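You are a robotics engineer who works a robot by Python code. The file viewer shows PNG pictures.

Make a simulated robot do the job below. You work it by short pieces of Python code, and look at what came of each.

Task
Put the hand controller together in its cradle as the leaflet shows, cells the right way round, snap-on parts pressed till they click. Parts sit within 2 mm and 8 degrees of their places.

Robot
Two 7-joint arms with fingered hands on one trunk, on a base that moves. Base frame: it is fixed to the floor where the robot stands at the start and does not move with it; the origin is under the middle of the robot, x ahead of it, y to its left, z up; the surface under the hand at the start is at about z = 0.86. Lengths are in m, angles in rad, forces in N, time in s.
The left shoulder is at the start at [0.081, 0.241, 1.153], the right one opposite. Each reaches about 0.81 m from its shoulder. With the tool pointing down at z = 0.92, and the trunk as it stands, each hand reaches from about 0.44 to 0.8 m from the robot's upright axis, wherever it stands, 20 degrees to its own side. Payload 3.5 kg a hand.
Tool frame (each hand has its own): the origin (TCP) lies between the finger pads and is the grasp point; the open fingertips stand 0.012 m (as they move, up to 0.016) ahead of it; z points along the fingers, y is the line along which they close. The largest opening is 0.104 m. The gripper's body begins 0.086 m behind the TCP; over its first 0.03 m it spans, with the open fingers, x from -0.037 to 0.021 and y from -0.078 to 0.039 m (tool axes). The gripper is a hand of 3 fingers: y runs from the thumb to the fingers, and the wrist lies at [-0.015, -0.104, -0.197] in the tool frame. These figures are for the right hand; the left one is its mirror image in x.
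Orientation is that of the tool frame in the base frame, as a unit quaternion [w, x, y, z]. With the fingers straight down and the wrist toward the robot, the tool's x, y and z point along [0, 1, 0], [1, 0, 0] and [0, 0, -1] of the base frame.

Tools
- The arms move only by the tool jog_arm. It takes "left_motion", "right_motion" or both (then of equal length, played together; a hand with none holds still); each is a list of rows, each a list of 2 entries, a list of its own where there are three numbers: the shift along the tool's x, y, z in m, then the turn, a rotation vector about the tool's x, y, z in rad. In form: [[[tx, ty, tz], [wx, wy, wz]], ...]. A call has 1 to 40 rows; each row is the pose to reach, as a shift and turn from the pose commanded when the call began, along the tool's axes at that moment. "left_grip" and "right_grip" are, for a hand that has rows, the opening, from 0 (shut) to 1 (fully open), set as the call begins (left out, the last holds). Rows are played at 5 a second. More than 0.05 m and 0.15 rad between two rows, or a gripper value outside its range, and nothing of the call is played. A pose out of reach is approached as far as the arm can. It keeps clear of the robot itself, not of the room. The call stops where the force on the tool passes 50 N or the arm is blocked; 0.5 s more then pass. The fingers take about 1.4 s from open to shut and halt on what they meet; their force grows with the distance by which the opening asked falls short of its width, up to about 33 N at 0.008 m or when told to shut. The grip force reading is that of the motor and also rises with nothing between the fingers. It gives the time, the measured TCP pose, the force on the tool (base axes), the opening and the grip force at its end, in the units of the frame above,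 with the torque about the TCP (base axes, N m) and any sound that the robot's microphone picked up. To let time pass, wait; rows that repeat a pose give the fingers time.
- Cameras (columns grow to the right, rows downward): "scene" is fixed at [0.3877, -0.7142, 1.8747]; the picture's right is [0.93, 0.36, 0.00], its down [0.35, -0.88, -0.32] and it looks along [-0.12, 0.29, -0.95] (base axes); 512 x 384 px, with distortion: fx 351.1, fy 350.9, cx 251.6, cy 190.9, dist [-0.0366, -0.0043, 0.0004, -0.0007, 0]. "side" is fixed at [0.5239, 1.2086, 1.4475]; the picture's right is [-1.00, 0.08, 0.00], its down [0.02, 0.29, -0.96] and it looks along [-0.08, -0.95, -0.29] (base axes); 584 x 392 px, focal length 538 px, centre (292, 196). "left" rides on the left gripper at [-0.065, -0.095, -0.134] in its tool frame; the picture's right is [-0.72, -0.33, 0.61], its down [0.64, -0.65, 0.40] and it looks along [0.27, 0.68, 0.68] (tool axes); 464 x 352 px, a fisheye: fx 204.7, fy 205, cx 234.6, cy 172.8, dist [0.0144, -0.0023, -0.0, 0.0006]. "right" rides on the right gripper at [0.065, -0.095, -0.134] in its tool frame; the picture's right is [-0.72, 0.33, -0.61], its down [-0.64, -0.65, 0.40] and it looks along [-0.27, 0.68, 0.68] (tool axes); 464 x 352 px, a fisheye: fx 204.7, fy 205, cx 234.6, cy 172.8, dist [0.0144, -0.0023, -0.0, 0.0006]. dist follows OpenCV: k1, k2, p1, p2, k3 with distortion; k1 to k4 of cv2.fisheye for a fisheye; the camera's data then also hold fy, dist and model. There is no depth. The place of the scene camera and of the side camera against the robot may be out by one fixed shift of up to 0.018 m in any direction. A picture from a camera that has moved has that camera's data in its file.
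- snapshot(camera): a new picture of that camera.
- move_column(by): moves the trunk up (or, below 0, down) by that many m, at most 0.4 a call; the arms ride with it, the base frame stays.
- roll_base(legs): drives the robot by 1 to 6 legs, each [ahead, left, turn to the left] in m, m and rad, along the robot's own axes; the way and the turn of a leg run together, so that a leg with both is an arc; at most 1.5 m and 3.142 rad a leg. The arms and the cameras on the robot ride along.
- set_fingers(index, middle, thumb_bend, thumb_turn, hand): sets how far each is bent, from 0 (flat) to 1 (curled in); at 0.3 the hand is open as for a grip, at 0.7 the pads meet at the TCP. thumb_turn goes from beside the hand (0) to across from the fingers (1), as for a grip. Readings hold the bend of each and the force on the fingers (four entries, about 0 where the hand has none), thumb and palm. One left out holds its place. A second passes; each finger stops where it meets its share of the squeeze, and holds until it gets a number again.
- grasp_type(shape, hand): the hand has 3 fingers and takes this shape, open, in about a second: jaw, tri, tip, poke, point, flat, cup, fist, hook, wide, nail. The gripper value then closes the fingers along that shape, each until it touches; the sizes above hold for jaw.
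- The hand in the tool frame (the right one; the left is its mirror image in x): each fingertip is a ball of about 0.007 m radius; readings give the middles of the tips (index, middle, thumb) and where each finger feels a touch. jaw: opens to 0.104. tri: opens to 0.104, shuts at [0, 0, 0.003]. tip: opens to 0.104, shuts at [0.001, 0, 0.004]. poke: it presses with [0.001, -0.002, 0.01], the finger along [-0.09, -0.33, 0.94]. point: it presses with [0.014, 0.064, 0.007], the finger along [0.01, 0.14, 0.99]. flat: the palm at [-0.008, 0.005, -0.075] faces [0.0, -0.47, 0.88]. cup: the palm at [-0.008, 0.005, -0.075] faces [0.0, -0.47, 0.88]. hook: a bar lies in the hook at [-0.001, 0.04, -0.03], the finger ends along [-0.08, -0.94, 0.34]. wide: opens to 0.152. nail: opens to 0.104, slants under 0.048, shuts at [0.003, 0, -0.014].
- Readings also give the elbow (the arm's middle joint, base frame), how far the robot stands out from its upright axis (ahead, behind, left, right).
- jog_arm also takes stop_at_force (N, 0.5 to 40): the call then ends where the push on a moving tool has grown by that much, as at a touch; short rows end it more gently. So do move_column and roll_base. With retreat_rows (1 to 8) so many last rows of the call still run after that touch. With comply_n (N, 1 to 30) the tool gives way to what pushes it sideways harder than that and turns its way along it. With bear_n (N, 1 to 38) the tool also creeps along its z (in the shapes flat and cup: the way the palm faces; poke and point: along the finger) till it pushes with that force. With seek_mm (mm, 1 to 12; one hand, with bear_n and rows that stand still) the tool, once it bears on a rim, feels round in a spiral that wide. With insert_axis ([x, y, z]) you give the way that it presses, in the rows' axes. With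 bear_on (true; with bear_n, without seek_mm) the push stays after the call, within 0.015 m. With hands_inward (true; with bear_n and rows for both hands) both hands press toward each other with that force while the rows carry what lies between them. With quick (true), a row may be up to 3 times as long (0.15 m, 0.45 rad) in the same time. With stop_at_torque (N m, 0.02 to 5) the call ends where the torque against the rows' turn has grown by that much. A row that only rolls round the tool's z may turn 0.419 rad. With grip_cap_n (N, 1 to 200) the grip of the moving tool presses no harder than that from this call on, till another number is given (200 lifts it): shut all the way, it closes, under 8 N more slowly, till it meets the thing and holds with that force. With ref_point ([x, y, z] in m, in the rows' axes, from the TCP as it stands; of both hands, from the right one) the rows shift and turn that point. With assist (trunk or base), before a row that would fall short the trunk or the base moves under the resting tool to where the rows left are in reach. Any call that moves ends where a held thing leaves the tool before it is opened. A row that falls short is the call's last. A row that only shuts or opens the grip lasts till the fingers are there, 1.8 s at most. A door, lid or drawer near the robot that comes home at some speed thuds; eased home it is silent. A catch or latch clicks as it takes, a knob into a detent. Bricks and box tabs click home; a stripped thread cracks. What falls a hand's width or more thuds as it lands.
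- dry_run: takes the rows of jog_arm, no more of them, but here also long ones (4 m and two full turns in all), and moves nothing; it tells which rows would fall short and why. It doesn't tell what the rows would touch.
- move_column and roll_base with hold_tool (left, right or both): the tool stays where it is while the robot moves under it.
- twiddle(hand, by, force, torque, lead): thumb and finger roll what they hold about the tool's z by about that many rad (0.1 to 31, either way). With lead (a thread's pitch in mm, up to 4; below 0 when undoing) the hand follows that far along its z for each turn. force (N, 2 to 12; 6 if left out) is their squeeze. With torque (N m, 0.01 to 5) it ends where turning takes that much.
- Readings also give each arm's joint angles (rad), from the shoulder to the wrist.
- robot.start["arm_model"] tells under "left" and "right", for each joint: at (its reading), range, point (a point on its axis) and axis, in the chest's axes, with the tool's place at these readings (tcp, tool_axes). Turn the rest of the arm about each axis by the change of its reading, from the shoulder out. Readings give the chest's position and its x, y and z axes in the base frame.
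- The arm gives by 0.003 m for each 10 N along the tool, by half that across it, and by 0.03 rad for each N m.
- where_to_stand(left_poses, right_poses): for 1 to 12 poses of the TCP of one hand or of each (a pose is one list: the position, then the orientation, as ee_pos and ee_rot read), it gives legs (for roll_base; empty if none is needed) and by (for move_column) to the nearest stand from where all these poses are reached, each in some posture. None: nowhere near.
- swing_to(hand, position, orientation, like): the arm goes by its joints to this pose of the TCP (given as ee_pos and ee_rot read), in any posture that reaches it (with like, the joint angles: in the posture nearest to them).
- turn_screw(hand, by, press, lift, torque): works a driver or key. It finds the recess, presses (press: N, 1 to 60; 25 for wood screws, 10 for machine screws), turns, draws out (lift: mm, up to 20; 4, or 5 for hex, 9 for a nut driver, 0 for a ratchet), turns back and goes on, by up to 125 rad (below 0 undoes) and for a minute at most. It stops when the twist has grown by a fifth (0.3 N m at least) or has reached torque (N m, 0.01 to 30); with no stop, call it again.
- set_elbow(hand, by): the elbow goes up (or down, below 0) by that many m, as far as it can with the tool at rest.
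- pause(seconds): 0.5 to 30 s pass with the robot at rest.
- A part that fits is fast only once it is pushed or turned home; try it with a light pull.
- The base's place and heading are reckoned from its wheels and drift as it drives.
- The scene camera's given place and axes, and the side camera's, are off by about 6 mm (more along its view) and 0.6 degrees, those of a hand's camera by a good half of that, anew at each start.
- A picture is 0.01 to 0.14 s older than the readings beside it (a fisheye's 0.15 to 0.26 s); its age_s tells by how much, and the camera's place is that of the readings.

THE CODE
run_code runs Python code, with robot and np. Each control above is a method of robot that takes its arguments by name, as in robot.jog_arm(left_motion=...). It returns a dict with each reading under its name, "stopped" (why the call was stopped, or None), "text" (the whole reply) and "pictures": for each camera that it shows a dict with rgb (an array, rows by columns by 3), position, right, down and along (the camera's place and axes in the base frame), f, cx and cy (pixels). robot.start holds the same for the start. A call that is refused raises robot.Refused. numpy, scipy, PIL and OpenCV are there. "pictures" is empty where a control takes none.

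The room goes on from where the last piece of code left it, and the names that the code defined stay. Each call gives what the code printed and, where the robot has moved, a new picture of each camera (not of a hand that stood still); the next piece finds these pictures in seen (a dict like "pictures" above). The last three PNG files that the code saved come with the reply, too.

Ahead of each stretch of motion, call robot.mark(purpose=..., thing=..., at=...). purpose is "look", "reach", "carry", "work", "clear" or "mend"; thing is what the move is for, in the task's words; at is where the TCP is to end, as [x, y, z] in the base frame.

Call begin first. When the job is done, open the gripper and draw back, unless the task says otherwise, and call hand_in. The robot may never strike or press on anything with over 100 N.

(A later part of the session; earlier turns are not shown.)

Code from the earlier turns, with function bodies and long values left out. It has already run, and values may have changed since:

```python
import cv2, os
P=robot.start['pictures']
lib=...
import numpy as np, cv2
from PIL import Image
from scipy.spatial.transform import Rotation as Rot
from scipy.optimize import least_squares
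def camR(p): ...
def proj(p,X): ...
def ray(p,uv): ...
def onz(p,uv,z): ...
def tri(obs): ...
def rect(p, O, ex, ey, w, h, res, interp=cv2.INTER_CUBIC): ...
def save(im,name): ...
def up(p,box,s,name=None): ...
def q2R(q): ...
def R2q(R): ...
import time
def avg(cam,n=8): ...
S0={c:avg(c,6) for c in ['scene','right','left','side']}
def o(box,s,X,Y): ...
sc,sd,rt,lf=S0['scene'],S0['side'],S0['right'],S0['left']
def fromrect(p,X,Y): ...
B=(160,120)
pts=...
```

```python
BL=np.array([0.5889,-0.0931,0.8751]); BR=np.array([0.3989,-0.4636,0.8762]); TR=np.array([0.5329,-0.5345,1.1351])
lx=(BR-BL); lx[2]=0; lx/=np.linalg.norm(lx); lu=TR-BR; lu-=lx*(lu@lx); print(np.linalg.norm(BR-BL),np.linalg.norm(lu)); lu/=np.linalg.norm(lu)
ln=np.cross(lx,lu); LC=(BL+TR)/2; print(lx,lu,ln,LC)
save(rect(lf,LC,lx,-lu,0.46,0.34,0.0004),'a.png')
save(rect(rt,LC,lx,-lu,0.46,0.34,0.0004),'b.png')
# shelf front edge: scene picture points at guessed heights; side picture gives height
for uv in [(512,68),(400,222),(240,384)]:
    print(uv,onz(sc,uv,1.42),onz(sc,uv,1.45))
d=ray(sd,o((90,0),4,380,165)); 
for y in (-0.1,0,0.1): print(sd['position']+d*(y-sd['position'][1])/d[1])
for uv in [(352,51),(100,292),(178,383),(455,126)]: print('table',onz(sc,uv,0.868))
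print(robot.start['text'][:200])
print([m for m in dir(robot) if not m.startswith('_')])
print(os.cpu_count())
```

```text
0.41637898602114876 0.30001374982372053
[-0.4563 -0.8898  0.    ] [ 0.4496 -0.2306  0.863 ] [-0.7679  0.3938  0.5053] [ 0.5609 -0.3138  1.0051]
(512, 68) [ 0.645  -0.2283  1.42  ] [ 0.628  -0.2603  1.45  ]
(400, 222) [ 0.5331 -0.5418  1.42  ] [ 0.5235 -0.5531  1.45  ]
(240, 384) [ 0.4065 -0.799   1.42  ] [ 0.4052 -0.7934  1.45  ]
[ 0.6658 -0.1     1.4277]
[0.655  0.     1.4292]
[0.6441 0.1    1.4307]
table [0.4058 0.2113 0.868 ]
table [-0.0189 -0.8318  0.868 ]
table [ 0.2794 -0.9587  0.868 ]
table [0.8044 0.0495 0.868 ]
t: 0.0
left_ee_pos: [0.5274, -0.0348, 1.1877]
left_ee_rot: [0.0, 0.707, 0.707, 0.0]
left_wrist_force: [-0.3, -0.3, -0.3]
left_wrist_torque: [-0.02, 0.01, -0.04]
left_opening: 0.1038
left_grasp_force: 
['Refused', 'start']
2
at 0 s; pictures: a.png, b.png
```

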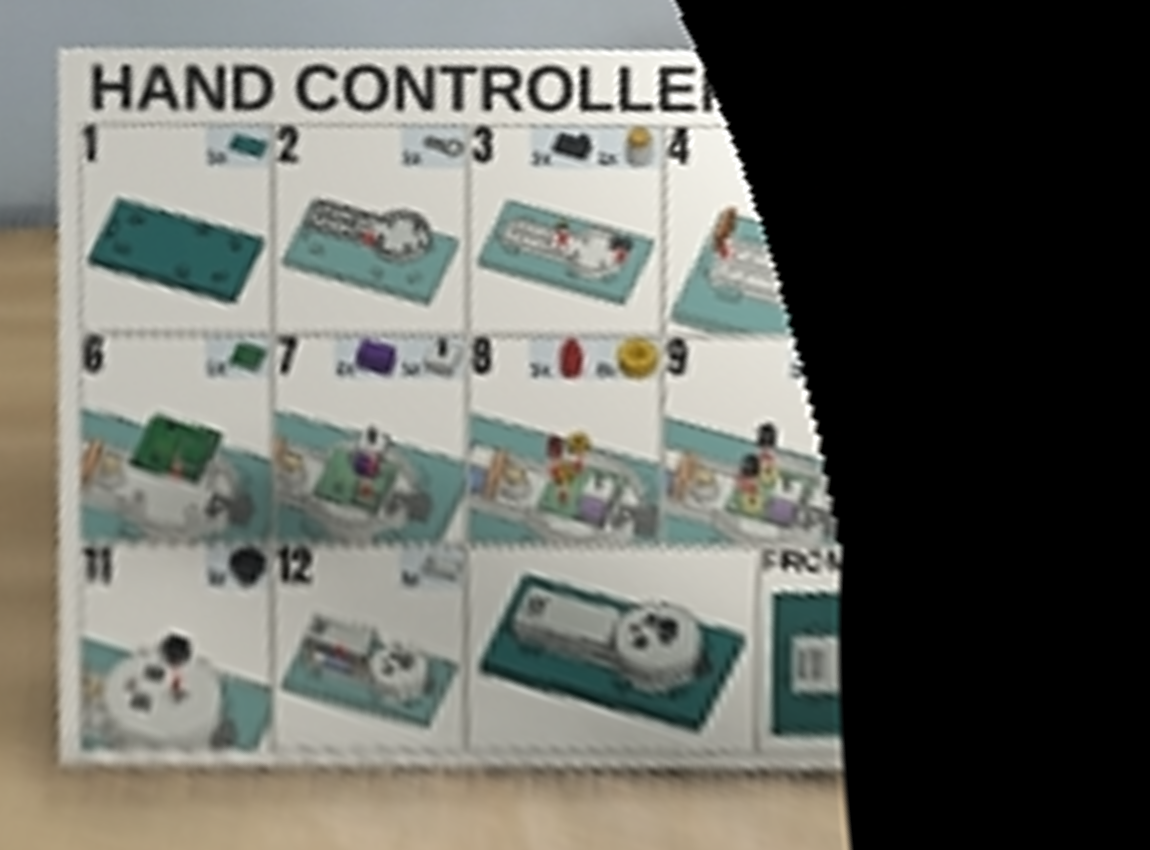

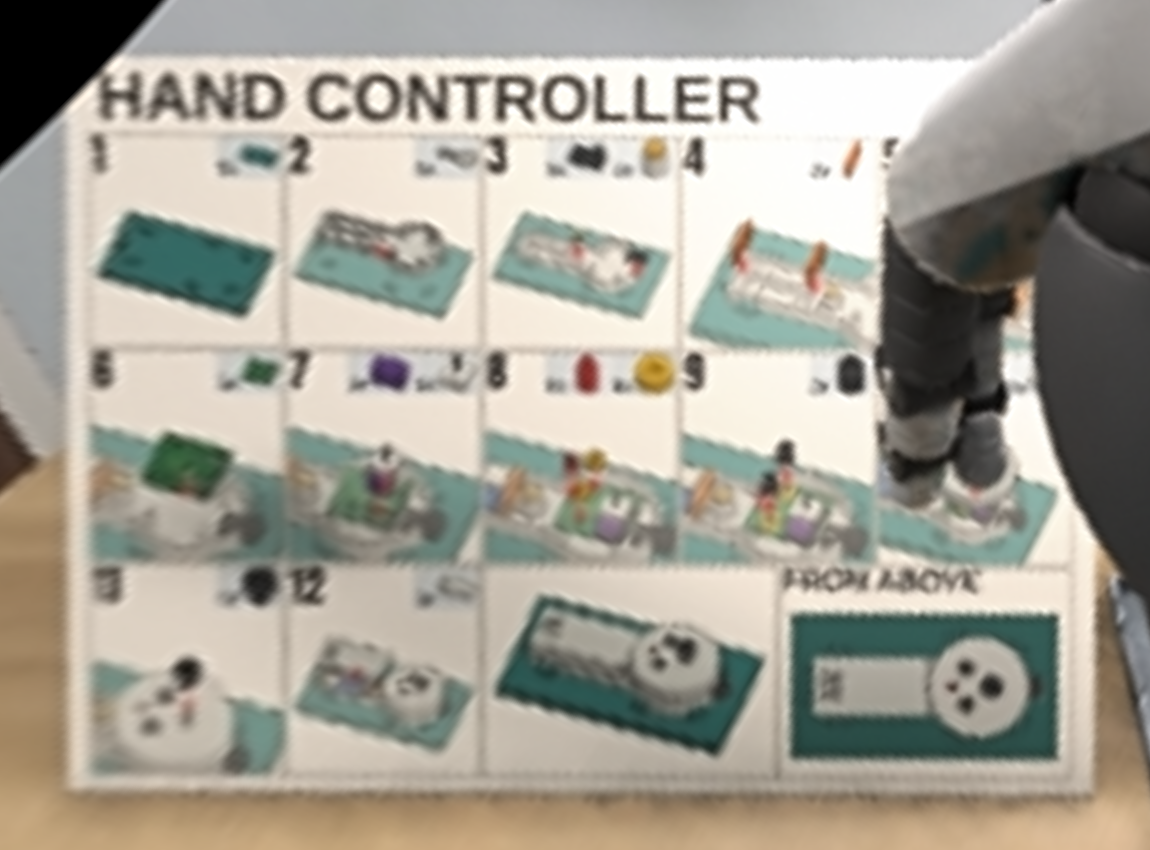

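```python
lib2=r'''
from scipy.spatial.transform import Slerp
from scipy.interpolate import PchipInterpolator
ST={k:v for k,v in robot.start.items() if k not in('pictures','arm_model')}
LOG=[]; PICS=[]
def note(r):
    for k,v in r.items():
        if k!='pictures': ST[k]=v
    LOG.append({k:v for k,v in r.items() if k!='pictures'})
    return r
def pose(h): return np.array(ST[h+'_ee_pos'],float), q2R(ST[h+'_ee_rot'])
def down(yaw,pitch=0,roll=0):
    # yaw (deg) of tool y about base z; pitch>0 tips the fingers toward tool y; roll about tool y
    R0=np.array([[0,1,0],[1,0,0],[0,0,-1.]]).T
    return Rot.from_euler('z',yaw,degrees=True).as_matrix()@R0@Rot.from_euler('x',-pitch,degrees=True).as_matrix()@Rot.from_euler('y',roll,degrees=True).as_matrix()
def torow(p0,R0,p,R):
    return [[float(a) for a in R0.T@(np.asarray(p)-p0)],[float(a) for a in Rot.from_matrix(R0.T@R).as_rotvec()]]
def plan(h,wps,v=0.04,w=0.12,n=None,ease=True,start=None):
    p0,R0=pose(h) if start is None else start
    P=[p0]+[np.asarray(a[0],float) for a in wps]; Rs=[R0]
    for a in wps: Rs.append(Rs[-1] if a[1] is None else a[1])
    d=[max(np.linalg.norm(P[i+1]-P[i])/v,Rot.from_matrix(Rs[i].T@Rs[i+1]).magnitude()/w,1e-3) for i in range(len(wps))]
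    s=np.r_[0,np.cumsum(d)]; T=s[-1]
    f=PchipInterpolator(s,np.array(P)); sl=Slerp(s,Rot.from_matrix(np.array(Rs)))
    N=n or max(1,int(np.ceil(T+(2 if ease and T>1 else 0))))
    while True:
        t=np.arange(1,N+1)/N
        if ease and N>2:
            a=min(0.5,2.0/N); vm=1/(1-a)
            t=np.where(t<a,0.5*vm*t*t/a,np.where(t>1-a,1-0.5*vm*(1-t)**2/a,vm*(t-a/2)))
        ss=np.clip(t*T,0,T); pp=f(ss); RR=sl(ss).as_matrix()
        dp=np.linalg.norm(np.diff(np.vstack([p0,pp]),axis=0),axis=1).max()
        RA=np.concatenate([R0[None],RR]); dr=max(Rot.from_matrix(RA[i].T@RA[i+1]).magnitude() for i in range(N))
        if dp<0.049 and dr<0.147: break
        N+=1
    return [torow(p0,R0,a,b) for a,b in zip(pp,RR)]
def brief(h,r=None):
    p,R=pose(h)
    print(h,'t',ST['t'],'pos',p,'yaw %.2f'%np.degrees(np.arctan2(R[1,1],R[0,1])),'z',R[:,2],'F',ST[h+'_wrist_force'],'open',ST[h+'_opening'],'gf',ST[h+'_grasp_force'],'stopped',ST.get('stopped'))
def go(h,wps,grip=None,v=0.04,w=0.12,n=None,ease=True,hold=0,show=True,**kw):
    rows=plan(h,wps,v,w,n,ease); rows+= [rows[-1]]*hold
    a={h+'_motion':rows}
    if grip is not None: a[h+'_grip']=float(grip)
    r=note(robot.jog_arm(**a,**kw))
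    if show: brief(h); extra(r)
    return r
def extra(r):
    for l in r['text'].split('\n'):
        k=l.split(':')[0]
        if not(k.startswith('left_') or k.startswith('right_') or k in('t','trunk travel left (down, up)','robot x, y, heading','stands out','chest position','chest axes')): print('   |',l)
def go2(wl,wr,gl=None,gr=None,v=0.04,w=0.12,**kw):
    n=max(len(plan('left',wl,v,w)),len(plan('right',wr,v,w)))
    while True:
        a=plan('left',wl,v,w,n); b=plan('right',wr,v,w,n)
        if len(a)==len(b): break
        n=max(len(a),len(b))
    k={}
    if gl is not None: k['left_grip']=float(gl)
    if gr is not None: k['right_grip']=float(gr)
    r=note(robot.jog_arm(left_motion=a,right_motion=b,**k,**kw)); brief('left'); brief('right'); extra(r); return r
def dry(h,wps,**k):
    r=robot.dry_run(**{h+'_motion':plan(h,wps,**k)}); print(r['text']); return r
AM=robot.start['arm_model']
def fk(h,q,chest=None):
    m=AM[h]; R=np.eye(3); t=np.zeros(3); pts=[]
    for i in range(7):
        pt=np.array(m['point'][i]); ax=np.array(m['axis'][i]); ax=ax/np.linalg.norm(ax)
        pts.append(R@pt+t)
        Ri=Rot.from_rotvec(ax*(q[i]-m['at'][i])).as_matrix()
        t=t+R@(pt-Ri@pt); R=R@Ri
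    cp,cA=(np.array(ST['chest position']),np.array(ST['chest axes']).T) if chest is None else chest
    return cp+cA@(R@np.array(m['tcp'])+t), cA@R@np.array(m['tool_axes']).T, np.array([cp+cA@a for a in pts])
def ik(h,p,R,q0=None,chest=None):
    q0=np.array(ST[h+'_joint angles'] if q0 is None else q0); rg=np.array(AM[h]['range'])
    def f(q):
        a,b,_=fk(h,q,chest); return np.r_[(a-p)*10,Rot.from_matrix(b.T@R).as_rotvec()*2,(q-q0)*0.01]
    s=least_squares(f,np.clip(q0,rg[:,0]+.01,rg[:,1]-.01),bounds=(rg[:,0],rg[:,1]))
    return s.x,np.linalg.norm(s.fun[:3])/10,np.linalg.norm(s.fun[3:6])/2
CAM0={'right':np.array([0.065,-0.095,-0.134]),'left':np.array([-0.065,-0.095,-0.134])}
def shot(cam,n=6,tag=''):
    p=avg(cam,n); p['st']=dict(ST); p['cam']=cam; p['tag']=tag; PICS.append(p); return p
'''
open('lib2.py','w').write(lib2); exec(lib2)
for c in S0: S0[c].update(st=dict(ST),cam=c,tag='start'); PICS.append(S0[c])
for h in('left','right'):
    a,b,pts=fk(h,ST[h+'_joint angles']); print(h,a,pose(h)[0]); print(b); print(pts)
    p,R=pose(h); print('cam in tool',R.T@(S0[h]['position']-p)); print(camR(S0[h])@R)
def LP(X,Y): return LC+lx*(X-575)*0.0004-lu*(Y-425)*0.0004
for h,XY,yaws in [('left',(480,400),(0,15,30)),('right',(830,350),(-55,-70,-84))]:
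  for yaw in yaws:
    R=down(yaw); cam=LP(*XY)+ln*0.15; p=cam-R@CAM0[h]
    pts=np.array([[x,y,z] for x in(-0.024,0.024) for y in(-0.068,0.074) for z in (-0.1,0.011)])
    cl=((p+pts@R.T-LC)@ln).min()
    q,e1,e2=ik(h,p,R); print(h,yaw,p,'clear',round(cl,3),q,round(e1,4),round(e2,3),'elbow',fk(h,q)[2][3])
    dry(h,[(p,R)])
```

```text
left [ 0.5262 -0.0362  1.189 ] [ 0.5274 -0.0348  1.1877]
[[ 0.0009  1.0001 -0.0011]
 [ 1.     -0.0008  0.0013]
 [ 0.0013 -0.0011 -1.0001]]
[[ 0.0805  0.1732  1.1535]
 [ 0.0805  0.2402  1.1535]
 [ 0.1695  0.2349  1.169 ]
 [ 0.373   0.1994  1.2214]
 [ 0.408   0.1311  1.2749]
 [ 0.422  -0.0213  1.3863]
 [ 0.4551 -0.0213  1.3423]]
cam in tool [-0.0665 -0.0946 -0.1352]
[[-0.7202 -0.3254  0.6128]
 [ 0.64   -0.6527  0.4055]
 [ 0.268   0.6842  0.6783]]
right [ 0.3234 -0.4012  1.0794] [ 0.3241 -0.4007  1.0783]
[[-0.0006  1.     -0.0017]
 [ 1.      0.0005 -0.0024]
 [-0.0024 -0.0017 -1.    ]]
[[ 0.0805 -0.1738  1.1535]
 [ 0.0805 -0.2408  1.1535]
 [ 0.0727 -0.3252  1.1219]
 [ 0.073  -0.5314  1.0682]
 [ 0.1283 -0.511   1.141 ]
 [ 0.2193 -0.4158  1.2769]
 [ 0.2524 -0.4159  1.2329]]
cam in tool [ 0.0649 -0.0941 -0.1325]
[[-0.7189  0.3263 -0.6137]
 [-0.6411 -0.6525  0.404 ]
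 [-0.2686  0.6839  0.6783]]
left 0 [ 0.5626 -0.1582  0.9555] clear -0.037 [ 1.5619 -0.3437 -1.2936  0.9867  0.6236 -1.5425  1.2275] 0.0 0.0 elbow [0.3521 0.1126 1.1119]
every row is in reach
left fingertips at the last pose, as now bent (base frame): [[0.621, -0.165, 0.953], [0.622, -0.148, 0.952], [0.504, -0.159, 0.954]]
left 15 [ 0.5425 -0.1359  0.9555] clear -0.008 [ 1.5505 -0.3365 -1.3082  1.0745  0.5931 -1.7525  1.4905] 0.0 0.0 elbow [0.3524 0.1144 1.1082]
every row is in reach
left fingertips at the last pose, as now bent (base frame): [[0.6, -0.127, 0.953], [0.597, -0.111, 0.952], [0.486, -0.152, 0.954]]
left 30 [ 0.5173 -0.1194  0.9555] clear 0.027 [ 1.5309 -0.3616 -1.302   1.1101  0.581  -1.9556  1.7335] 0.0 0.0 elbow [0.3484 0.1076 1.1037]
every row is in reach
left fingertips at the last pose, as now bent (base frame): [[0.571, -0.096, 0.953], [0.563, -0.081, 0.952], [0.466, -0.15, 0.954]]
right -55 [ 0.4139 -0.4675  0.9728] clear -0.036 [ 0.3354  1.1644  0.1344  2.2545  0.7172 -1.9774  1.2963] 0.0 0.0 elbow [ 0.1274 -0.5193  1.0439]
every row is in reach
right fingertips at the last pose, as now bent (base frame): [[0.452, -0.512, 0.97], [0.439, -0.522, 0.969], [0.38, -0.419, 0.971]]
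right -70 [ 0.3841 -0.4639  0.9728] clear -0.006 [ 0.3547  1.3924 -0.0246  2.3181  0.8965 -2.0071  1.7612] 0.0 0.0 elbow [ 0.1186 -0.5375  1.1053]
every row is in reach
right fingertips at the last pose, as now bent (base frame): [[0.41, -0.516, 0.97], [0.394, -0.523, 0.969], [0.364, -0.409, 0.971]]
right -84 [ 0.3579 -0.4537  0.9728] clear 0.027 [-0.5371  1.6518  0.747   2.3585  1.1347 -1.9713  2.2068] 0.0 0.0 elbow [ 0.125  -0.5398  1.173 ]
right hand would fall short: row 5, 6, 7, 8, 9, 10 (row 5: joint 4 at its end (1 is at the shoulder); short by 0.01 m and 0.122 rad; another posture of the arm reaches the last pose; with assist the robot looks for a place from which the rows are in reach)
right fingertips at the last pose, as now bent (base frame): [[0.37, -0.511, 0.97], [0.353, -0.514, 0.969], [0.352, -0.395, 0.971]]
at 0 s; pictures: scene, side
```

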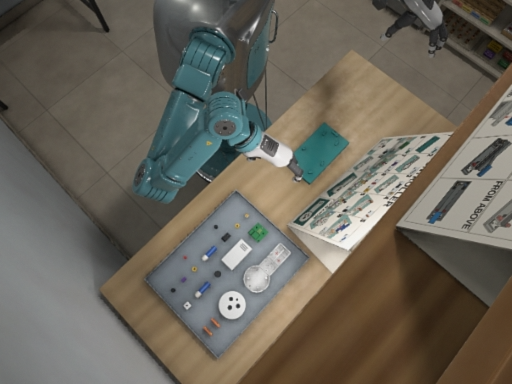

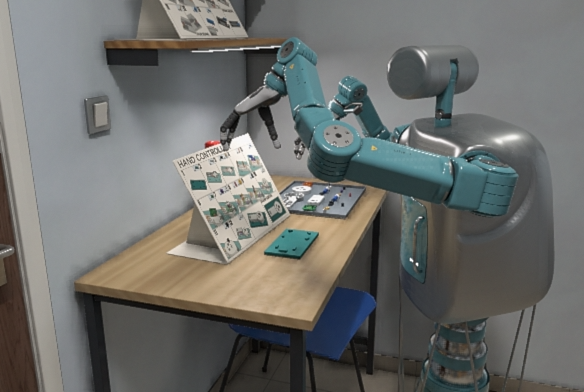

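```python
def ikm(h,p,R,chest=None,tries=6,q0=None):
    rg=np.array(AM[h]['range']); mid=rg.mean(1); half=(rg[:,1]-rg[:,0])/2; best=None
    rs=np.random.RandomState(0)
    for t in range(tries):
        s0=(np.array(ST[h+'_joint angles']) if q0 is None else np.array(q0)) if t==0 else mid+half*rs.uniform(-.6,.6,7)
        def f(q):
            a,b,_=fk(h,q,chest); return np.r_[(a-p)*30,Rot.from_matrix(b.T@R).as_rotvec()*6,0.1*((q-mid)/half)**3]
        s=least_squares(f,np.clip(s0,rg[:,0]+.01,rg[:,1]-.01),bounds=(rg[:,0],rg[:,1]),max_nfev=40)
        if best is None or s.cost<best.cost: best=s
    q=best.x; return q,np.linalg.norm(best.fun[:6]),np.min(np.minimum(q-rg[:,0],rg[:,1]-q))
cp0=np.array(ST['chest position']); cA0=np.array(ST['chest axes']).T
T={'cr_head':(0.395,-0.26,0.90),'cr_tail':(0.435,-0.15,0.9),'shell':(0.39,-0.58,0.88),'orange':(0.30,-0.81,0.885),'btn':(0.17,-0.75,0.88),'motor':(0.28,-0.48,0.88),'cell':(0.225,-0.62,0.88)}
t0=time.time()
for dz in (0,0.1,0.2):
    print('dz',dz)
    for k,p in T.items():
        out=[]
        for yaw in (-22,68,-112,158):
            q,e,m=ikm('right',np.array(p),down(yaw),(cp0+[0,0,dz],cA0),2)
            out.append('%5.2f'%m if e<0.02 else '  no ')
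        print('  ',k.ljust(8),out)
print(time.time()-t0)
```

```text
dz 0
   cr_head  ['  no ', ' 0.33', '  no ', ' 0.38']
   cr_tail  [' 0.19', ' 0.39', '  no ', ' 0.45']
   shell    [' 0.61', ' 0.56', ' 0.30', ' 0.07']
   orange   [' 0.71', '  no ', ' 0.86', '  no ']
   btn      [' 0.58', '  no ', ' 0.83', ' 0.12']
   motor    [' 0.05', ' 0.57', ' 0.14', ' 0.55']
   cell     [' 0.52', ' 0.62', ' 0.38', ' 0.54']
dz 0.1
   cr_head  [' 0.11', ' 0.46', '  no ', ' 0.49']
   cr_tail  [' 0.29', ' 0.52', '  no ', ' 0.52']
   shell    [' 0.76', ' 0.67', ' 0.36', ' 0.20']
   orange   [' 0.30', '  no ', ' 0.79', '  no ']
   btn      [' 0.76', '  no ', ' 0.76', '  no ']
   motor    [' 0.23', ' 0.76', ' 0.20', ' 0.39']
   cell     [' 0.67', ' 0.80', ' 0.33', ' 0.37']
dz 0.2
   cr_head  [' 0.39', ' 0.71', ' 0.04', ' 0.57']
   cr_tail  [' 0.54', ' 0.77', ' 0.00', ' 0.56']
   shell    [' 1.01', '  no ', ' 0.49', '  no ']
   orange   ['  no ', '  no ', '  no ', '  no ']
   btn      [' 0.76', '  no ', ' 0.78', '  no ']
   motor    [' 0.52', ' 1.06', ' 0.33', ' 0.53']
   cell     [' 0.73', ' 0.62', ' 0.47', ' 0.52']
33.69597601890564
at 0 s; pictures: none, as the robot has not moved
```

```python
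YAW=-22.1
ev=np.array([np.cos(np.radians(YAW)),np.sin(np.radians(YAW)),0]); eu=np.array([ev[1],-ev[0],0]); ez=np.array([0,0,1.])
def W(u,v,z): return eu*u+ev*v+ez*z
def UV(p): p=np.asarray(p); return np.stack([p@eu,p@ev,p[...,2]],-1)
Rz=Rot.from_euler('z',YAW,degrees=True).as_matrix()
T['btn1']=(0.206,-0.541,0.88)
for (u0,v0,dz) in [(0.08,-0.01,0.08),(0.10,0.0,0.12)]:
    print(u0,v0,dz)
    ch=(Rz@cp0+W(u0,v0,dz),Rz@cA0)
    for k,p in T.items():
        out=[]
        for yaw in (-22,68,-112,158):
            q,e,m=ikm('right',np.array(p),down(yaw),ch,2)
            out.append('%5.2f'%m if e<0.02 else '  no ')
        print('  ',k.ljust(8),UV(p),out)
for uv in [(375,297),(338,288),(345,345),(232,328)]: print('chair',UV(onz(sd,uv,0.47)))
up(rt,(0,150,160,352),4,'a.png'); up(sd,(200,260,560,392),3,'b.png');
```

```text
0.08 -0.01 0.08
   cr_head  [0.0923 0.4638 0.9   ] [' 0.48', ' 0.85', ' 0.09', '  no ']
   cr_tail  [-0.0247  0.4595  0.9   ] [' 0.32', ' 0.51', '  no ', '  no ']
   shell    [0.3907 0.5796 0.88  ] [' 0.89', ' 0.51', ' 0.21', '  no ']
   orange   [0.6376 0.5827 0.885 ] [' 0.87', '  no ', ' 0.62', '  no ']
   btn      [0.6309 0.4397 0.88  ] [' 0.92', '  no ', ' 0.42', ' 0.20']
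   motor    [0.3394 0.44   0.88  ] [' 0.29', ' 0.83', ' 0.03', ' 0.28']
   cell     [0.4898 0.4417 0.88  ] [' 0.50', ' 0.72', ' 0.22', ' 0.18']
   btn1     [0.4237 0.3944 0.88  ] [' 0.23', ' 0.82', ' 0.11', ' 0.29']
0.1 0.0 0.12
   cr_head  [0.0923 0.4638 0.9   ] [' 0.38', ' 0.78', ' 0.13', '  no ']
   cr_tail  [-0.0247  0.4595  0.9   ] [' 0.26', ' 0.44', '  no ', '  no ']
   shell    [0.3907 0.5796 0.88  ] [' 0.91', ' 0.56', ' 0.22', '  no ']
   orange   [0.6376 0.5827 0.885 ] [' 0.93', '  no ', ' 0.62', '  no ']
   btn      [0.6309 0.4397 0.88  ] [' 0.90', ' 0.42', ' 0.46', ' 0.27']
   motor    [0.3394 0.44   0.88  ] [' 0.34', ' 0.86', ' 0.06', ' 0.33']
   cell     [0.4898 0.4417 0.88  ] [' 0.51', ' 0.81', ' 0.24', ' 0.18']
   btn1     [0.4237 0.3944 0.88  ] [' 0.27', ' 0.81', ' 0.14', ' 0.35']
chair [0.5649 0.2866 0.47  ]
chair [0.5968 0.4396 0.47  ]
chair [0.2035 0.3271 0.47  ]
chair [0.1902 0.7213 0.47  ]
at 0 s; pictures: a.png, b.png
```

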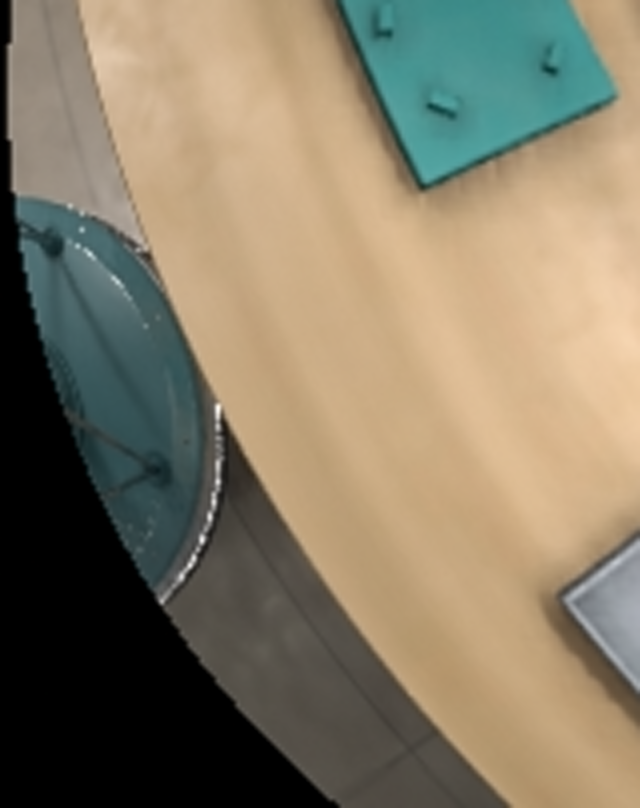

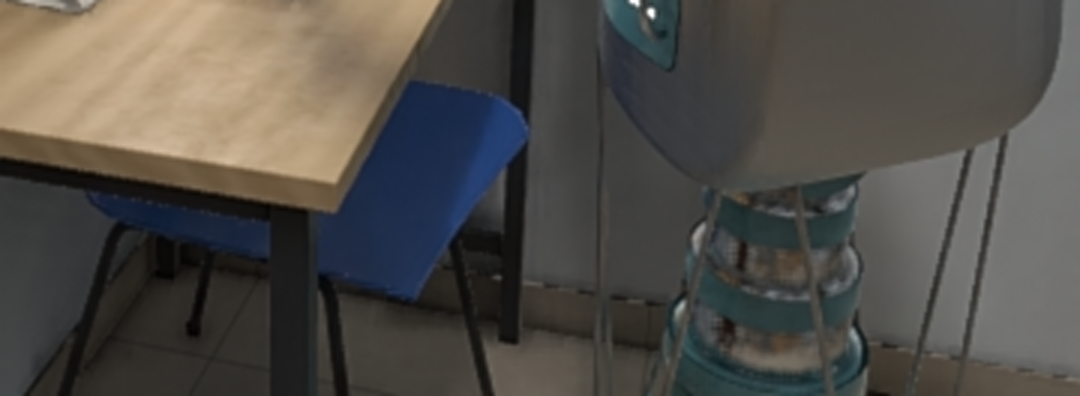

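```python
robot.mark(purpose='reach',thing='lower shell of the hand controller',at=[0.39,-0.58,0.89])
r=note(robot.roll_base(legs=[[-0.035,-0.075,float(np.radians(YAW))]])); extra(r)
r=note(robot.move_column(by=0.08)); print(r['text'])
```

```text
t: 3.4
left_ee_pos: [0.4242, -0.3036, 1.2675]
left_ee_rot: [-0.001, 0.833, 0.553, -0.001]
left_wrist_force: [0.5, 0.2, -0.1]
left_wrist_torque: [-0.03, -0.01, 0.01]
left_opening: 0.1038
left_grasp_force: 0.0
left_shape: jaw
left_bend: [0.3, 0.3, 0.3, 0.97]
left_finger forces: [0.0, 0.0, 0.0, 0.0, 0.0, 0.1]
left_fingertips: [[-0.0062, 0.058, 0.0033], [0.01, 0.0592, 0.0047], [-0.0005, -0.0585, 0.0017]]
left_joint angles: [1.792, -0.124, -0.843, 1.239, 0.728, -2.011, 0.958]
left_elbow: [0.3453, -0.0327, 1.285]
right_ee_pos: [0.0952, -0.5629, 1.1584]
right_ee_rot: [-0.001, 0.833, 0.553, 0.0]
right_wrist_force: [0.3, -0.1, -0.1]
right_wrist_torque: [0.0, 0.03, -0.02]
right_opening: 0.1039
right_grasp_force: 0.1
right_shape: jaw
right_bend: [0.3, 0.3, 0.3, 0.97]
right_finger forces: [0.1, 0.0, 0.0, 0.0, 0.1, 0.0]
right_fingertips: [[0.0057, 0.0579, 0.0032], [-0.0103, 0.0593, 0.0038], [-0.0001, -0.0588, 0.0024]]
right_joint angles: [0.129, 1.192, 0.813, 2.384, 1.468, -1.897, 0.543]
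right_elbow: [-0.1817, -0.5844, 1.1424]
trunk travel left (down, up): [-0.33, 0.424]
robot x, y, heading: [-0.0506, -0.0692, -0.401]
stands out: [0.604, 0.24, 0.299, 0.6]
chest position: [-0.0145, -0.0809, 1.2348]
chest axes: [[0.9161, -0.3869, -0.1054], [0.3891, 0.9212, 0.0001], [0.0971, -0.0411, 0.9944]]
at 3 s; pictures: scene, right, left, side
```

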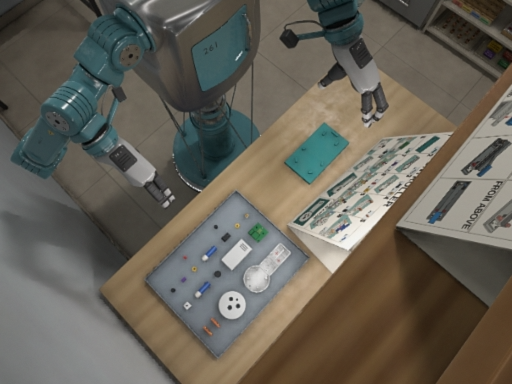

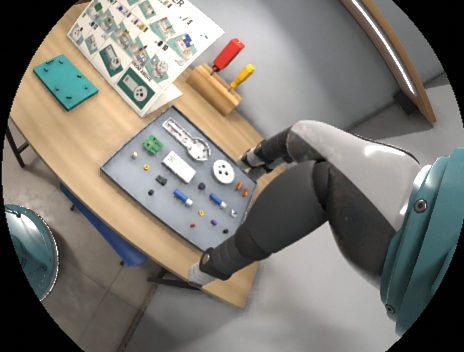

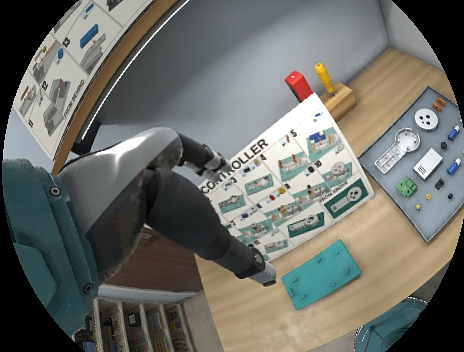

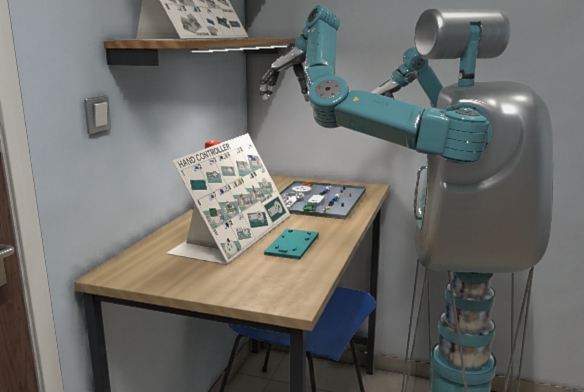

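```python
S1={c:shot(c,6,'stand') for c in ['scene','right','left','side']}
RC={}
for h in('left','right'):
    p,R=pose(h); print('cam in tool',R.T@(S1[h]['position']-p)); RC[h]=camR(S1[h])@R; print(RC[h])
    print('fk-diff',fk(h,ST[h+'_joint angles'])[0]-p)
def vcam(h,p,R):
    c=dict(S1[h]); M=RC[h]@R.T; c.update(position=p+R@CAM0[h],right=M[0],down=M[1],along=M[2]); return c
maskL=np.zeros((352,464),np.uint8); cv2.circle(maskL,(234,173),228,1,-1)
cv2.fillPoly(maskL,[np.array([(0,150),(60,160),(170,115),(240,155),(225,190),(290,270),(270,295),(150,240),(90,330),(0,340)])],0)
maskR=maskL[:,::-1].copy()
def vis(h,c,X):
    uv=np.round(proj(c,X)).astype(int); m=maskL if h=='left' else maskR
    ok=(uv[:,0]>=0)&(uv[:,0]<464)&(uv[:,1]>=0)&(uv[:,1]<352)
    ok[ok]&=m[uv[ok,1],uv[ok,0]]>0; return ok
HP=np.array([[x,y,z] for x in(-0.02,0.02) for y,z in((-0.068,0.011),(0.07,0.011),(0.074,-0.05),(0.04,-0.12))])
def search(h,box,N=6000):
    X=np.array([LP(a,b) for a in np.linspace(box[0],box[2],5) for b in np.linspace(box[1],box[3],5)]); rs=np.random.RandomState(1); out=[]
    for i in range(N):
        y,pt,ro=rs.uniform(-30,35),rs.uniform(-10,30),rs.uniform(-25,25); R=down(y,pt,ro)
        cam=X.mean(0)+lx*rs.uniform(-.08,.04)+lu*rs.uniform(-.05,.05); p=cam-R@CAM0[h]
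        cl=((p+HP@R.T-LC)@ln).min(); p=p+ln*(0.035-cl); c=vcam(h,p,R)
        if (p+HP@R.T)[:,2].min()<0.91 or not vis(h,c,X).all(): continue
        d=X-c['position']; D=np.linalg.norm(d,axis=1); out.append((np.mean(D/np.sqrt(abs(d@ln)/D))/205*1000,y,pt,ro,p))
    out.sort(key=lambda a:a[0]); return out
for box in [(670,170,1040,540),(280,170,660,540)]:
    out=search('left',box); print(box,len(out))
    for a in out[:40:4]:
        q,e,m=ikm('left',a[4],down(*a[1:4]),None,1); print(np.round(a[:4],2),a[4],round(e,3),round(m,2),q)
```

```text
cam in tool [-0.0657 -0.0935 -0.1342]
[[-0.7194 -0.3255  0.6136]
 [ 0.6408 -0.6518  0.4056]
 [ 0.268   0.685   0.6775]]
fk-diff [-0.0012 -0.0004 -0.0006]
cam in tool [ 0.0668 -0.0948 -0.133 ]
[[-0.7176  0.3259 -0.6155]
 [-0.6417 -0.6529  0.4024]
 [-0.2707  0.6837  0.6777]]
fk-diff [-0.0014  0.0014 -0.0008]
(670, 170, 1040, 540) 1125
[  1.04  26.99  28.44 -24.98] [ 0.4904 -0.3002  1.0184] 0.002 0.2 [ 0.8736 -0.2039 -0.9657  1.3989 -0.6966 -1.7472  1.6181]
[  1.08  21.99  24.13 -21.75] [ 0.4863 -0.2923  1.0201] 0.002 0.24 [ 0.8706 -0.1644 -0.9253  1.5016 -0.5934 -1.7659  1.5153]
[ 1.09 10.79 22.4  -4.55] [ 0.4891 -0.2988  1.0494] 0.005 0.12 [ 1.5168 -0.0528 -1.5135  1.3607  0.3814 -1.887   1.812 ]
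[  1.1   17.25  21.5  -18.07] [ 0.4894 -0.2866  1.031 ] 0.002 0.2 [ 0.929  -0.1218 -0.9154  1.549  -0.4568 -1.8038  1.4371]
[ 1.11 19.67 -0.89 -8.52] [ 0.4526 -0.3121  1.0257] 0.011 0.33 [ 1.7116 -0.057  -1.6636  1.2676  1.0156 -1.6815  2.1053]
[  1.11  19.53  -2.68 -13.02] [ 0.4352 -0.3168  1.004 ] 0.009 0.33 [ 1.6274 -0.0196 -1.6277  1.3783  0.9203 -1.6726  2.2107]
[  1.12  15.71  25.86 -20.58] [ 0.4947 -0.3004  1.0427] 0.002 0.26 [ 0.9591 -0.1054 -0.9705  1.5378 -0.4662 -1.7438  1.4758]
[  1.12  12.05  21.85 -11.39] [ 0.4764 -0.3035  1.0311] 0.002 0.12 [ 1.358  -0.0228 -1.4074  1.4637  0.1762 -1.8882  1.821 ]
[  1.13   9.23  24.06 -11.15] [ 0.4852 -0.2937  1.0353] 0.002 0.21 [ 0.9724 -0.1189 -0.9603  1.5341 -0.4143 -1.8014  1.3294]
[  1.13  20.06   7.7  -19.67] [ 0.4644 -0.2971  1.0182] 0.005 0.15 [ 1.3587  0.0511 -1.3583  1.5364  0.3809 -1.8604  2.0559]
(280, 170, 660, 540) 1073
[ 1.07  8.66 29.03 -3.62] [ 0.5664 -0.1611  1.0502] 0.001 0.33 [ 0.8055  0.0785 -0.644   1.7717 -0.536  -1.6814  0.9436]
[ 1.09  7.7  25.73 -3.99] [ 0.5626 -0.1564  1.047 ] 0.007 0.26 [ 0.8522  0.155  -0.6909  1.8002 -0.3927 -1.7424  0.9973]
[  1.11  17.25  21.5  -18.07] [ 0.5597 -0.1495  1.031 ] 0.001 0.35 [ 0.7244  0.1429 -0.5765  1.8747 -0.4027 -1.6612  1.1454]
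[ 1.11  5.08 25.81 -2.67] [ 0.5535 -0.1484  1.0288] 0.003 0.29 [ 0.7975  0.1993 -0.7098  1.8545 -0.3825 -1.7199  0.9962]
[  1.12  22.57  19.95 -23.58] [ 0.5399 -0.1582  1.0023] 0.003 0.31 [ 0.7258  0.2375 -0.7502  1.891  -0.3699 -1.697   1.446 ]
[  1.13  13.57  16.5  -11.56] [ 0.5478 -0.1613  1.0359] 0.004 0.23 [ 1.3955  0.4832 -1.3699  1.8171  0.3813 -1.7748  1.8014]
[  1.13   9.23  24.06 -11.15] [ 0.5555 -0.1566  1.0353] 0.002 0.28 [ 0.8901  0.3065 -0.8134  1.8734 -0.2116 -1.7263  1.239 ]
[  1.14  20.06   7.7  -19.67] [ 0.5347 -0.1601  1.0182] 0.004 0.26 [ 1.2981  0.5197 -1.2696  1.8603  0.4241 -1.7511  1.9403]
[  1.14  16.02  27.92 -22.65] [ 0.5806 -0.1797  1.0741] 0.002 0.4 [ 0.9022  0.2378 -0.7456  1.8143 -0.3106 -1.6097  1.3108]
[  1.14  12.35  25.85 -19.41] [ 0.5706 -0.1395  1.0357] 0.001 0.41 [ 0.8343  0.4132 -0.7855  1.9324 -0.1946 -1.5925  1.3567]
at 3 s; pictures: none, as the robot has not moved
```

```python
HP=np.array([[x,y,z] for x in(-0.022,0.022) for y,z in((-0.015,0.011),(0.015,0.011),(0.05,-0.04),(0.045,-0.12))])
def search(h,box,N=8000):
    X=np.array([LP(a,b) for a in np.linspace(box[0],box[2],5) for b in np.linspace(box[1],box[3],5)]); rs=np.random.RandomState(1); out=[]
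    for i in range(N):
        y,pt,ro=rs.uniform(-30,35),rs.uniform(-10,30),rs.uniform(-25,25); R=down(y,pt,ro)
        cam=X.mean(0)+lx*rs.uniform(-.08,.04)+lu*rs.uniform(-.05,.05); p=cam-R@CAM0[h]
        cl=((p+HP@R.T-LC)@ln).min(); p=p+ln*(0.025-cl); c=vcam(h,p,R)
        if (p+HP@R.T)[:,2].min()<0.91 or not vis(h,c,X).all(): continue
        d=X-c['position']; D=np.linalg.norm(d,axis=1); out.append((np.mean(D/np.sqrt(abs(d@ln)/D))/205*1000,y,pt,ro,p,(c['position']-LC)@ln))
    out.sort(key=lambda a:a[0]); return out
for box in [(690,210,1040,540),(300,200,660,540)]:
    out=search('left',box); print(box,len(out))
    for a in out[:24:3]:
        q,e,m=ikm('left',a[4],down(*a[1:4]),None,1); print(np.round(a[:4],2),a[4],round(a[5],3),round(e,3),round(m,2),q)
```

```text
(690, 210, 1040, 540) 974
[ 0.93  6.77 19.41 -0.11] [ 0.517  -0.305   1.0325] 0.164 0.005 0.29 [ 1.5744 -0.0742 -1.5969  1.1916  0.5167 -1.7182  1.7391]
[ 0.93  7.7  25.73 -3.99] [ 0.5116 -0.3078  1.0238] 0.167 0.002 0.22 [ 1.3812 -0.0675 -1.4404  1.274   0.148  -1.7852  1.6926]
[  0.94  11.69  -2.83 -15.46] [ 0.4649 -0.3288  0.9713] 0.171 0.005 0.42 [ 1.4363  0.0194 -1.477   1.3083  0.671  -1.556   1.9731]
[ 0.95 10.75 -2.43 -9.08] [ 0.4739 -0.3365  0.9924] 0.163 0.005 0.32 [ 1.5821 -0.0768 -1.5841  1.123   0.8674 -1.5335  1.8727]
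[  0.95   8.21  -4.04 -12.7 ] [ 0.4748 -0.3293  0.9866] 0.17 0.004 0.42 [ 1.5196  0.0157 -1.5141  1.2443  0.7981 -1.5053  1.8689]
[  0.95  14.89  -7.7  -16.96] [ 0.4741 -0.3311  0.9882] 0.166 0.002 0.43 [ 1.5628  0.0281 -1.5705  1.2518  0.8878 -1.4698  2.0437]
[ 0.95  1.35 13.18  1.72] [ 0.5041 -0.3159  1.0215] 0.17 0.002 0.32 [ 1.6456 -0.0823 -1.6805  1.1695  0.7185 -1.6038  1.7052]
[ 0.96 -4.91 16.1  11.89] [ 0.5254 -0.3148  1.0539] 0.165 0.002 0.25 [ 1.6879 -0.1532 -1.6682  1.0163  0.693  -1.6167  1.4546]
(300, 200, 660, 540) 893
[ 0.94 12.38 21.13 -5.54] [ 0.5846 -0.1752  1.033 ] 0.163 0.002 0.26 [ 1.341   0.3595 -1.2971  1.5933  0.2234 -1.7521  1.61  ]
[  0.96  22.7    1.87 -16.34] [ 0.542  -0.2026  0.9913] 0.163 0.005 0.32 [ 1.374   0.3595 -1.3551  1.5815  0.555  -1.6872  1.9794]
[  0.96  10.59  -0.48 -15.27] [ 0.5389 -0.1901  0.9751] 0.174 0.003 0.47 [ 1.3096  0.4686 -1.3043  1.6558  0.5846 -1.5355  1.7715]
[ 0.96  8.13 12.89 -2.88] [ 0.5677 -0.1861  1.0174] 0.166 0.003 0.3 [ 1.3933  0.3527 -1.3348  1.558   0.4214 -1.7099  1.5845]
[ 0.96  0.06 18.74  1.04] [ 0.5921 -0.1668  1.0376] 0.174 0.003 0.38 [ 1.3931  0.4367 -1.3184  1.6186  0.3435 -1.6312  1.4246]
[ 0.96  8.02 26.54 -9.86] [ 0.5847 -0.1689  1.0237] 0.176 0.001 0.44 [ 0.8372  0.2094 -0.7173  1.7301 -0.3357 -1.57    1.1365]
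[  0.97  20.19  10.65 -13.56] [ 0.5634 -0.1931  1.0153] 0.164 0.003 0.25 [ 1.327   0.3351 -1.2629  1.5758  0.3605 -1.7563  1.8005]
[  0.97  12.05  21.85 -11.39] [ 0.5675 -0.1816  1.0092] 0.173 0.002 0.37 [ 0.8207  0.129  -0.699   1.6955 -0.3621 -1.6386  1.1734]
at 3 s; pictures: none, as the robot has not moved
```

```python
pL,RL=np.array([0.470,-0.331,0.985]),down(11,-2,-12)
print(((pL+HP@RL.T-LC)@ln).min())
pR,RR=W(0.47,0.47,0.985),down(YAW)
a=robot.dry_run(left_motion=plan('left',[(pL,RL)],n=11),right_motion=plan('right',[(pR,RR)],n=11)); print(a['text'])
if 'every row' in a['text']:
    robot.mark(purpose='look',thing='leaflet',at=pL.tolist())
    go2([(pL,RL)],[(pR,RR)],gl=0.0,gr=0.7)
    A=shot('left',8,'leafA'); Br=shot('right',8,'tray1')
    save(rect(A,LP(800,400),lx,-lu,0.26,0.22,0.0002),'a.png')
    save(rect(Br,W(0.47,0.5,0.875),eu,-ev,0.42,0.34,0.00033),'b.png')
```

```text
0.026765925190157327
every row is in reach
left fingertips at the last pose, as now bent (base frame): [[0.528, -0.327, 0.982], [0.526, -0.311, 0.978], [0.412, -0.343, 0.986]]
right fingertips at the last pose, as now bent (base frame): [[0.314, -0.627, 0.982], [0.309, -0.644, 0.982], [0.203, -0.589, 0.983]]
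left t 5.9 pos [ 0.4683 -0.3316  0.9853] yaw 10.95 z [ 0.0158 -0.2062 -0.9784] F [-0.7, 0.3, 0.6] open 0.0359 gf 0.0 stopped None
right t 5.9 pos [ 0.2572 -0.6105  0.9852] yaw -22.27 z [ 0.  0. -1.] F [-0.8, 1.1, -0.4] open 0.0748 gf 0.0 stopped None
   | left joints allow a turn about the tool's z of: [1.571, -0.698]
   | right joints allow a turn about the tool's z of: [2.618, -3.142]
at 7 s; pictures: scene, right, left, side, a.png, b.png
```

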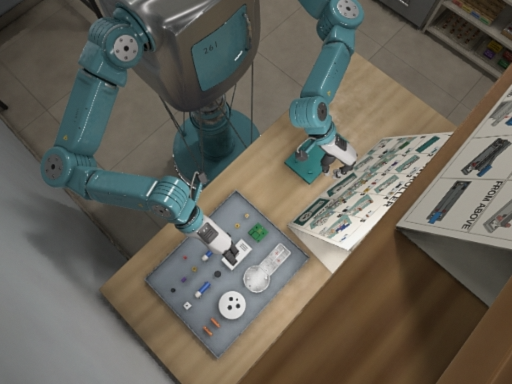

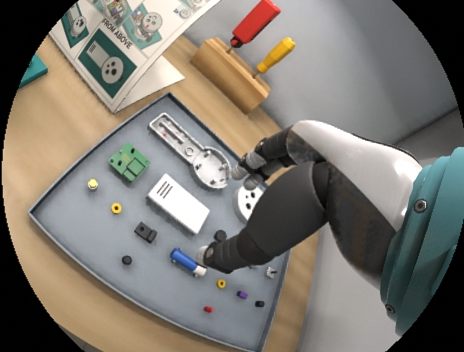

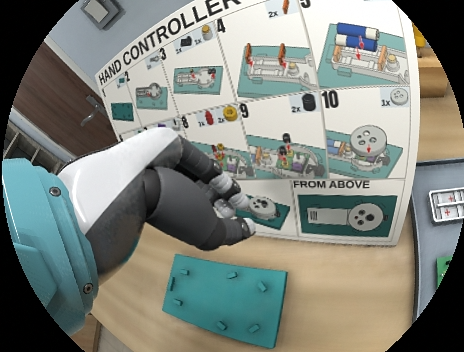

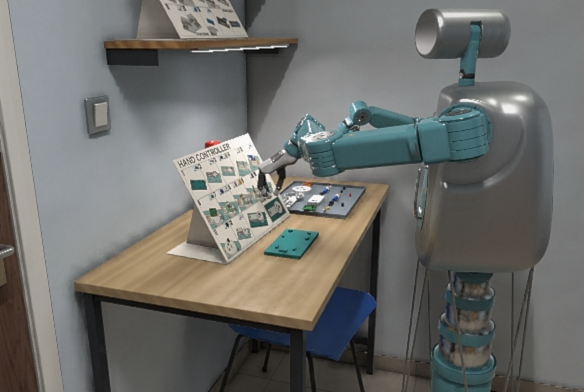

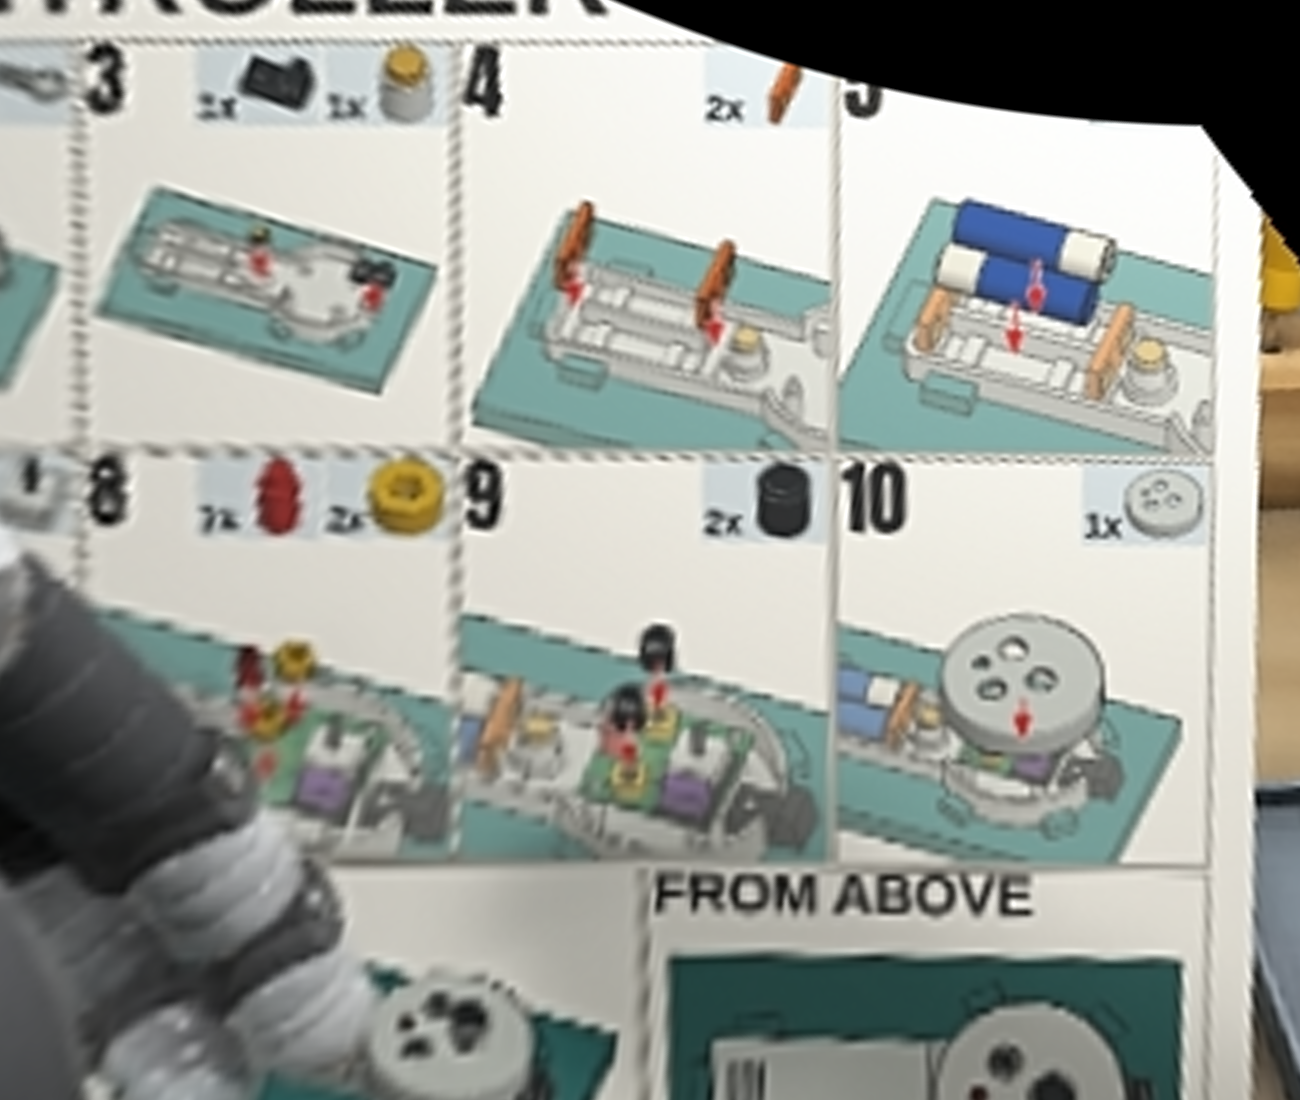

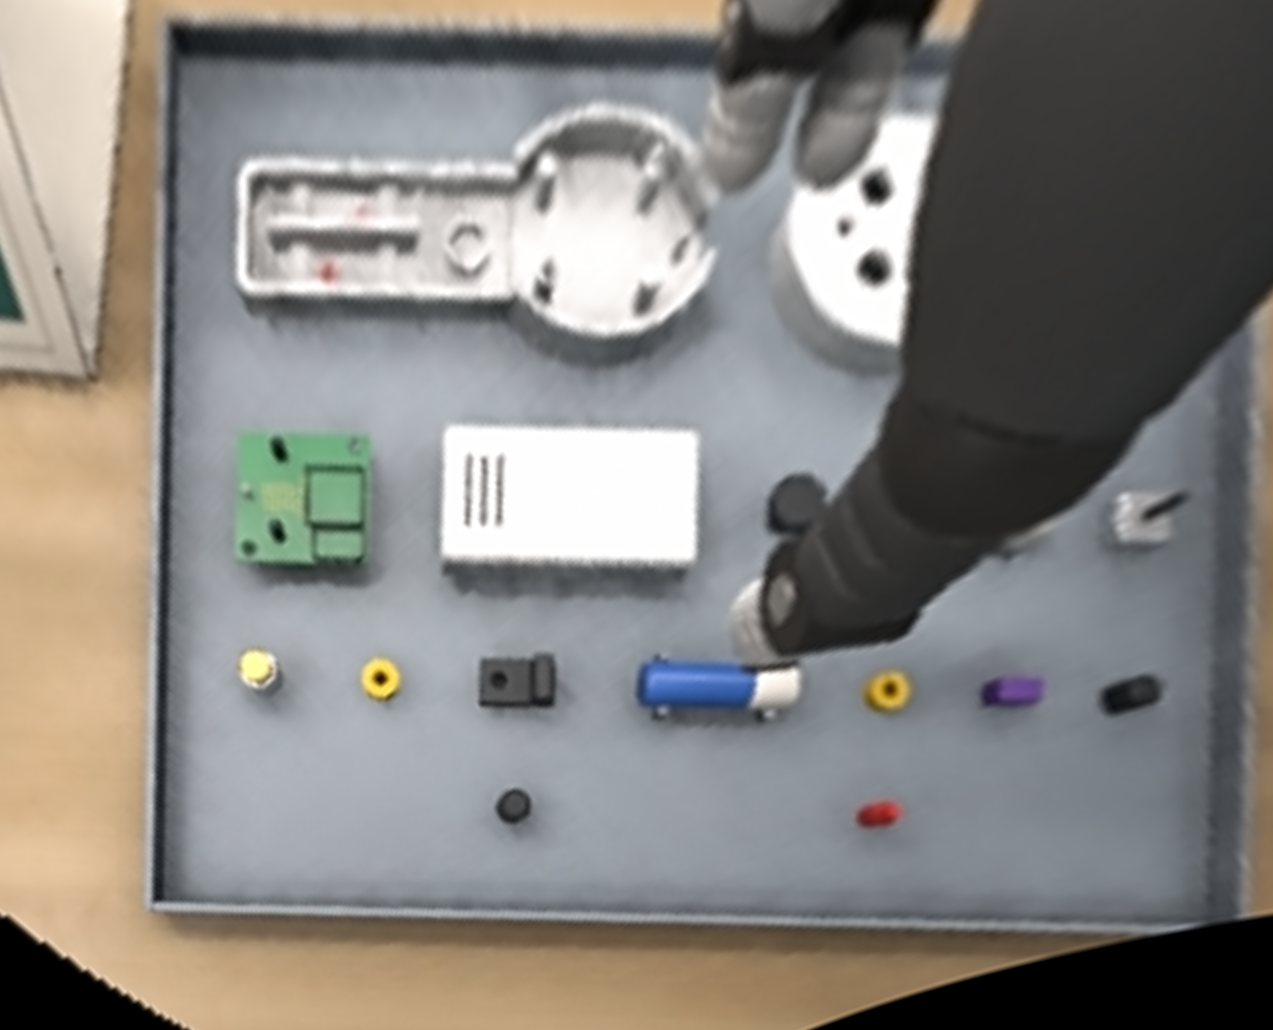

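```python
save(rect(A,LP(870,440),lx,-lu,0.17,0.1,0.00012,cv2.INTER_LANCZOS4),'a.png')
pL2=pL-lx*0.195-lu*0.005
robot.mark(purpose='look',thing='leaflet',at=pL2.tolist())
go('left',[(pL2,RL)])
A2=shot('left',8,'leafB')
save(rect(A2,LP(380,470),lx,-lu,0.26,0.24,0.0002,cv2.INTER_LANCZOS4),'b.png')
for pp in (A,Br,A2):
    h=pp['cam']; p,R=np.array(pp['st'][h+'_ee_pos']),q2R(pp['st'][h+'_ee_rot']); print(h,R.T@(pp['position']-p),Rot.from_matrix((camR(pp)@R).T@RC[h]).as_rotvec())
```

```text
left t 8.9 pos [ 0.5552 -0.1563  0.9802] yaw 10.75 z [-0.0031 -0.2164 -0.9763] F [1.1, -1.1, 0.3] open 0.0 gf 32.8 stopped None
   | left joints allow a turn about the tool's z of: [2.443, -1.571]
left [-0.0645 -0.0939 -0.1354] [ 0.005   0.     -0.0001]
right [ 0.0669 -0.0944 -0.1329] [-0.0013  0.0006  0.0007]
left [-0.0672 -0.094  -0.1337] [-0.0007  0.0005  0.0003]
at 9 s; pictures: scene, left, side, a.png, b.png
```

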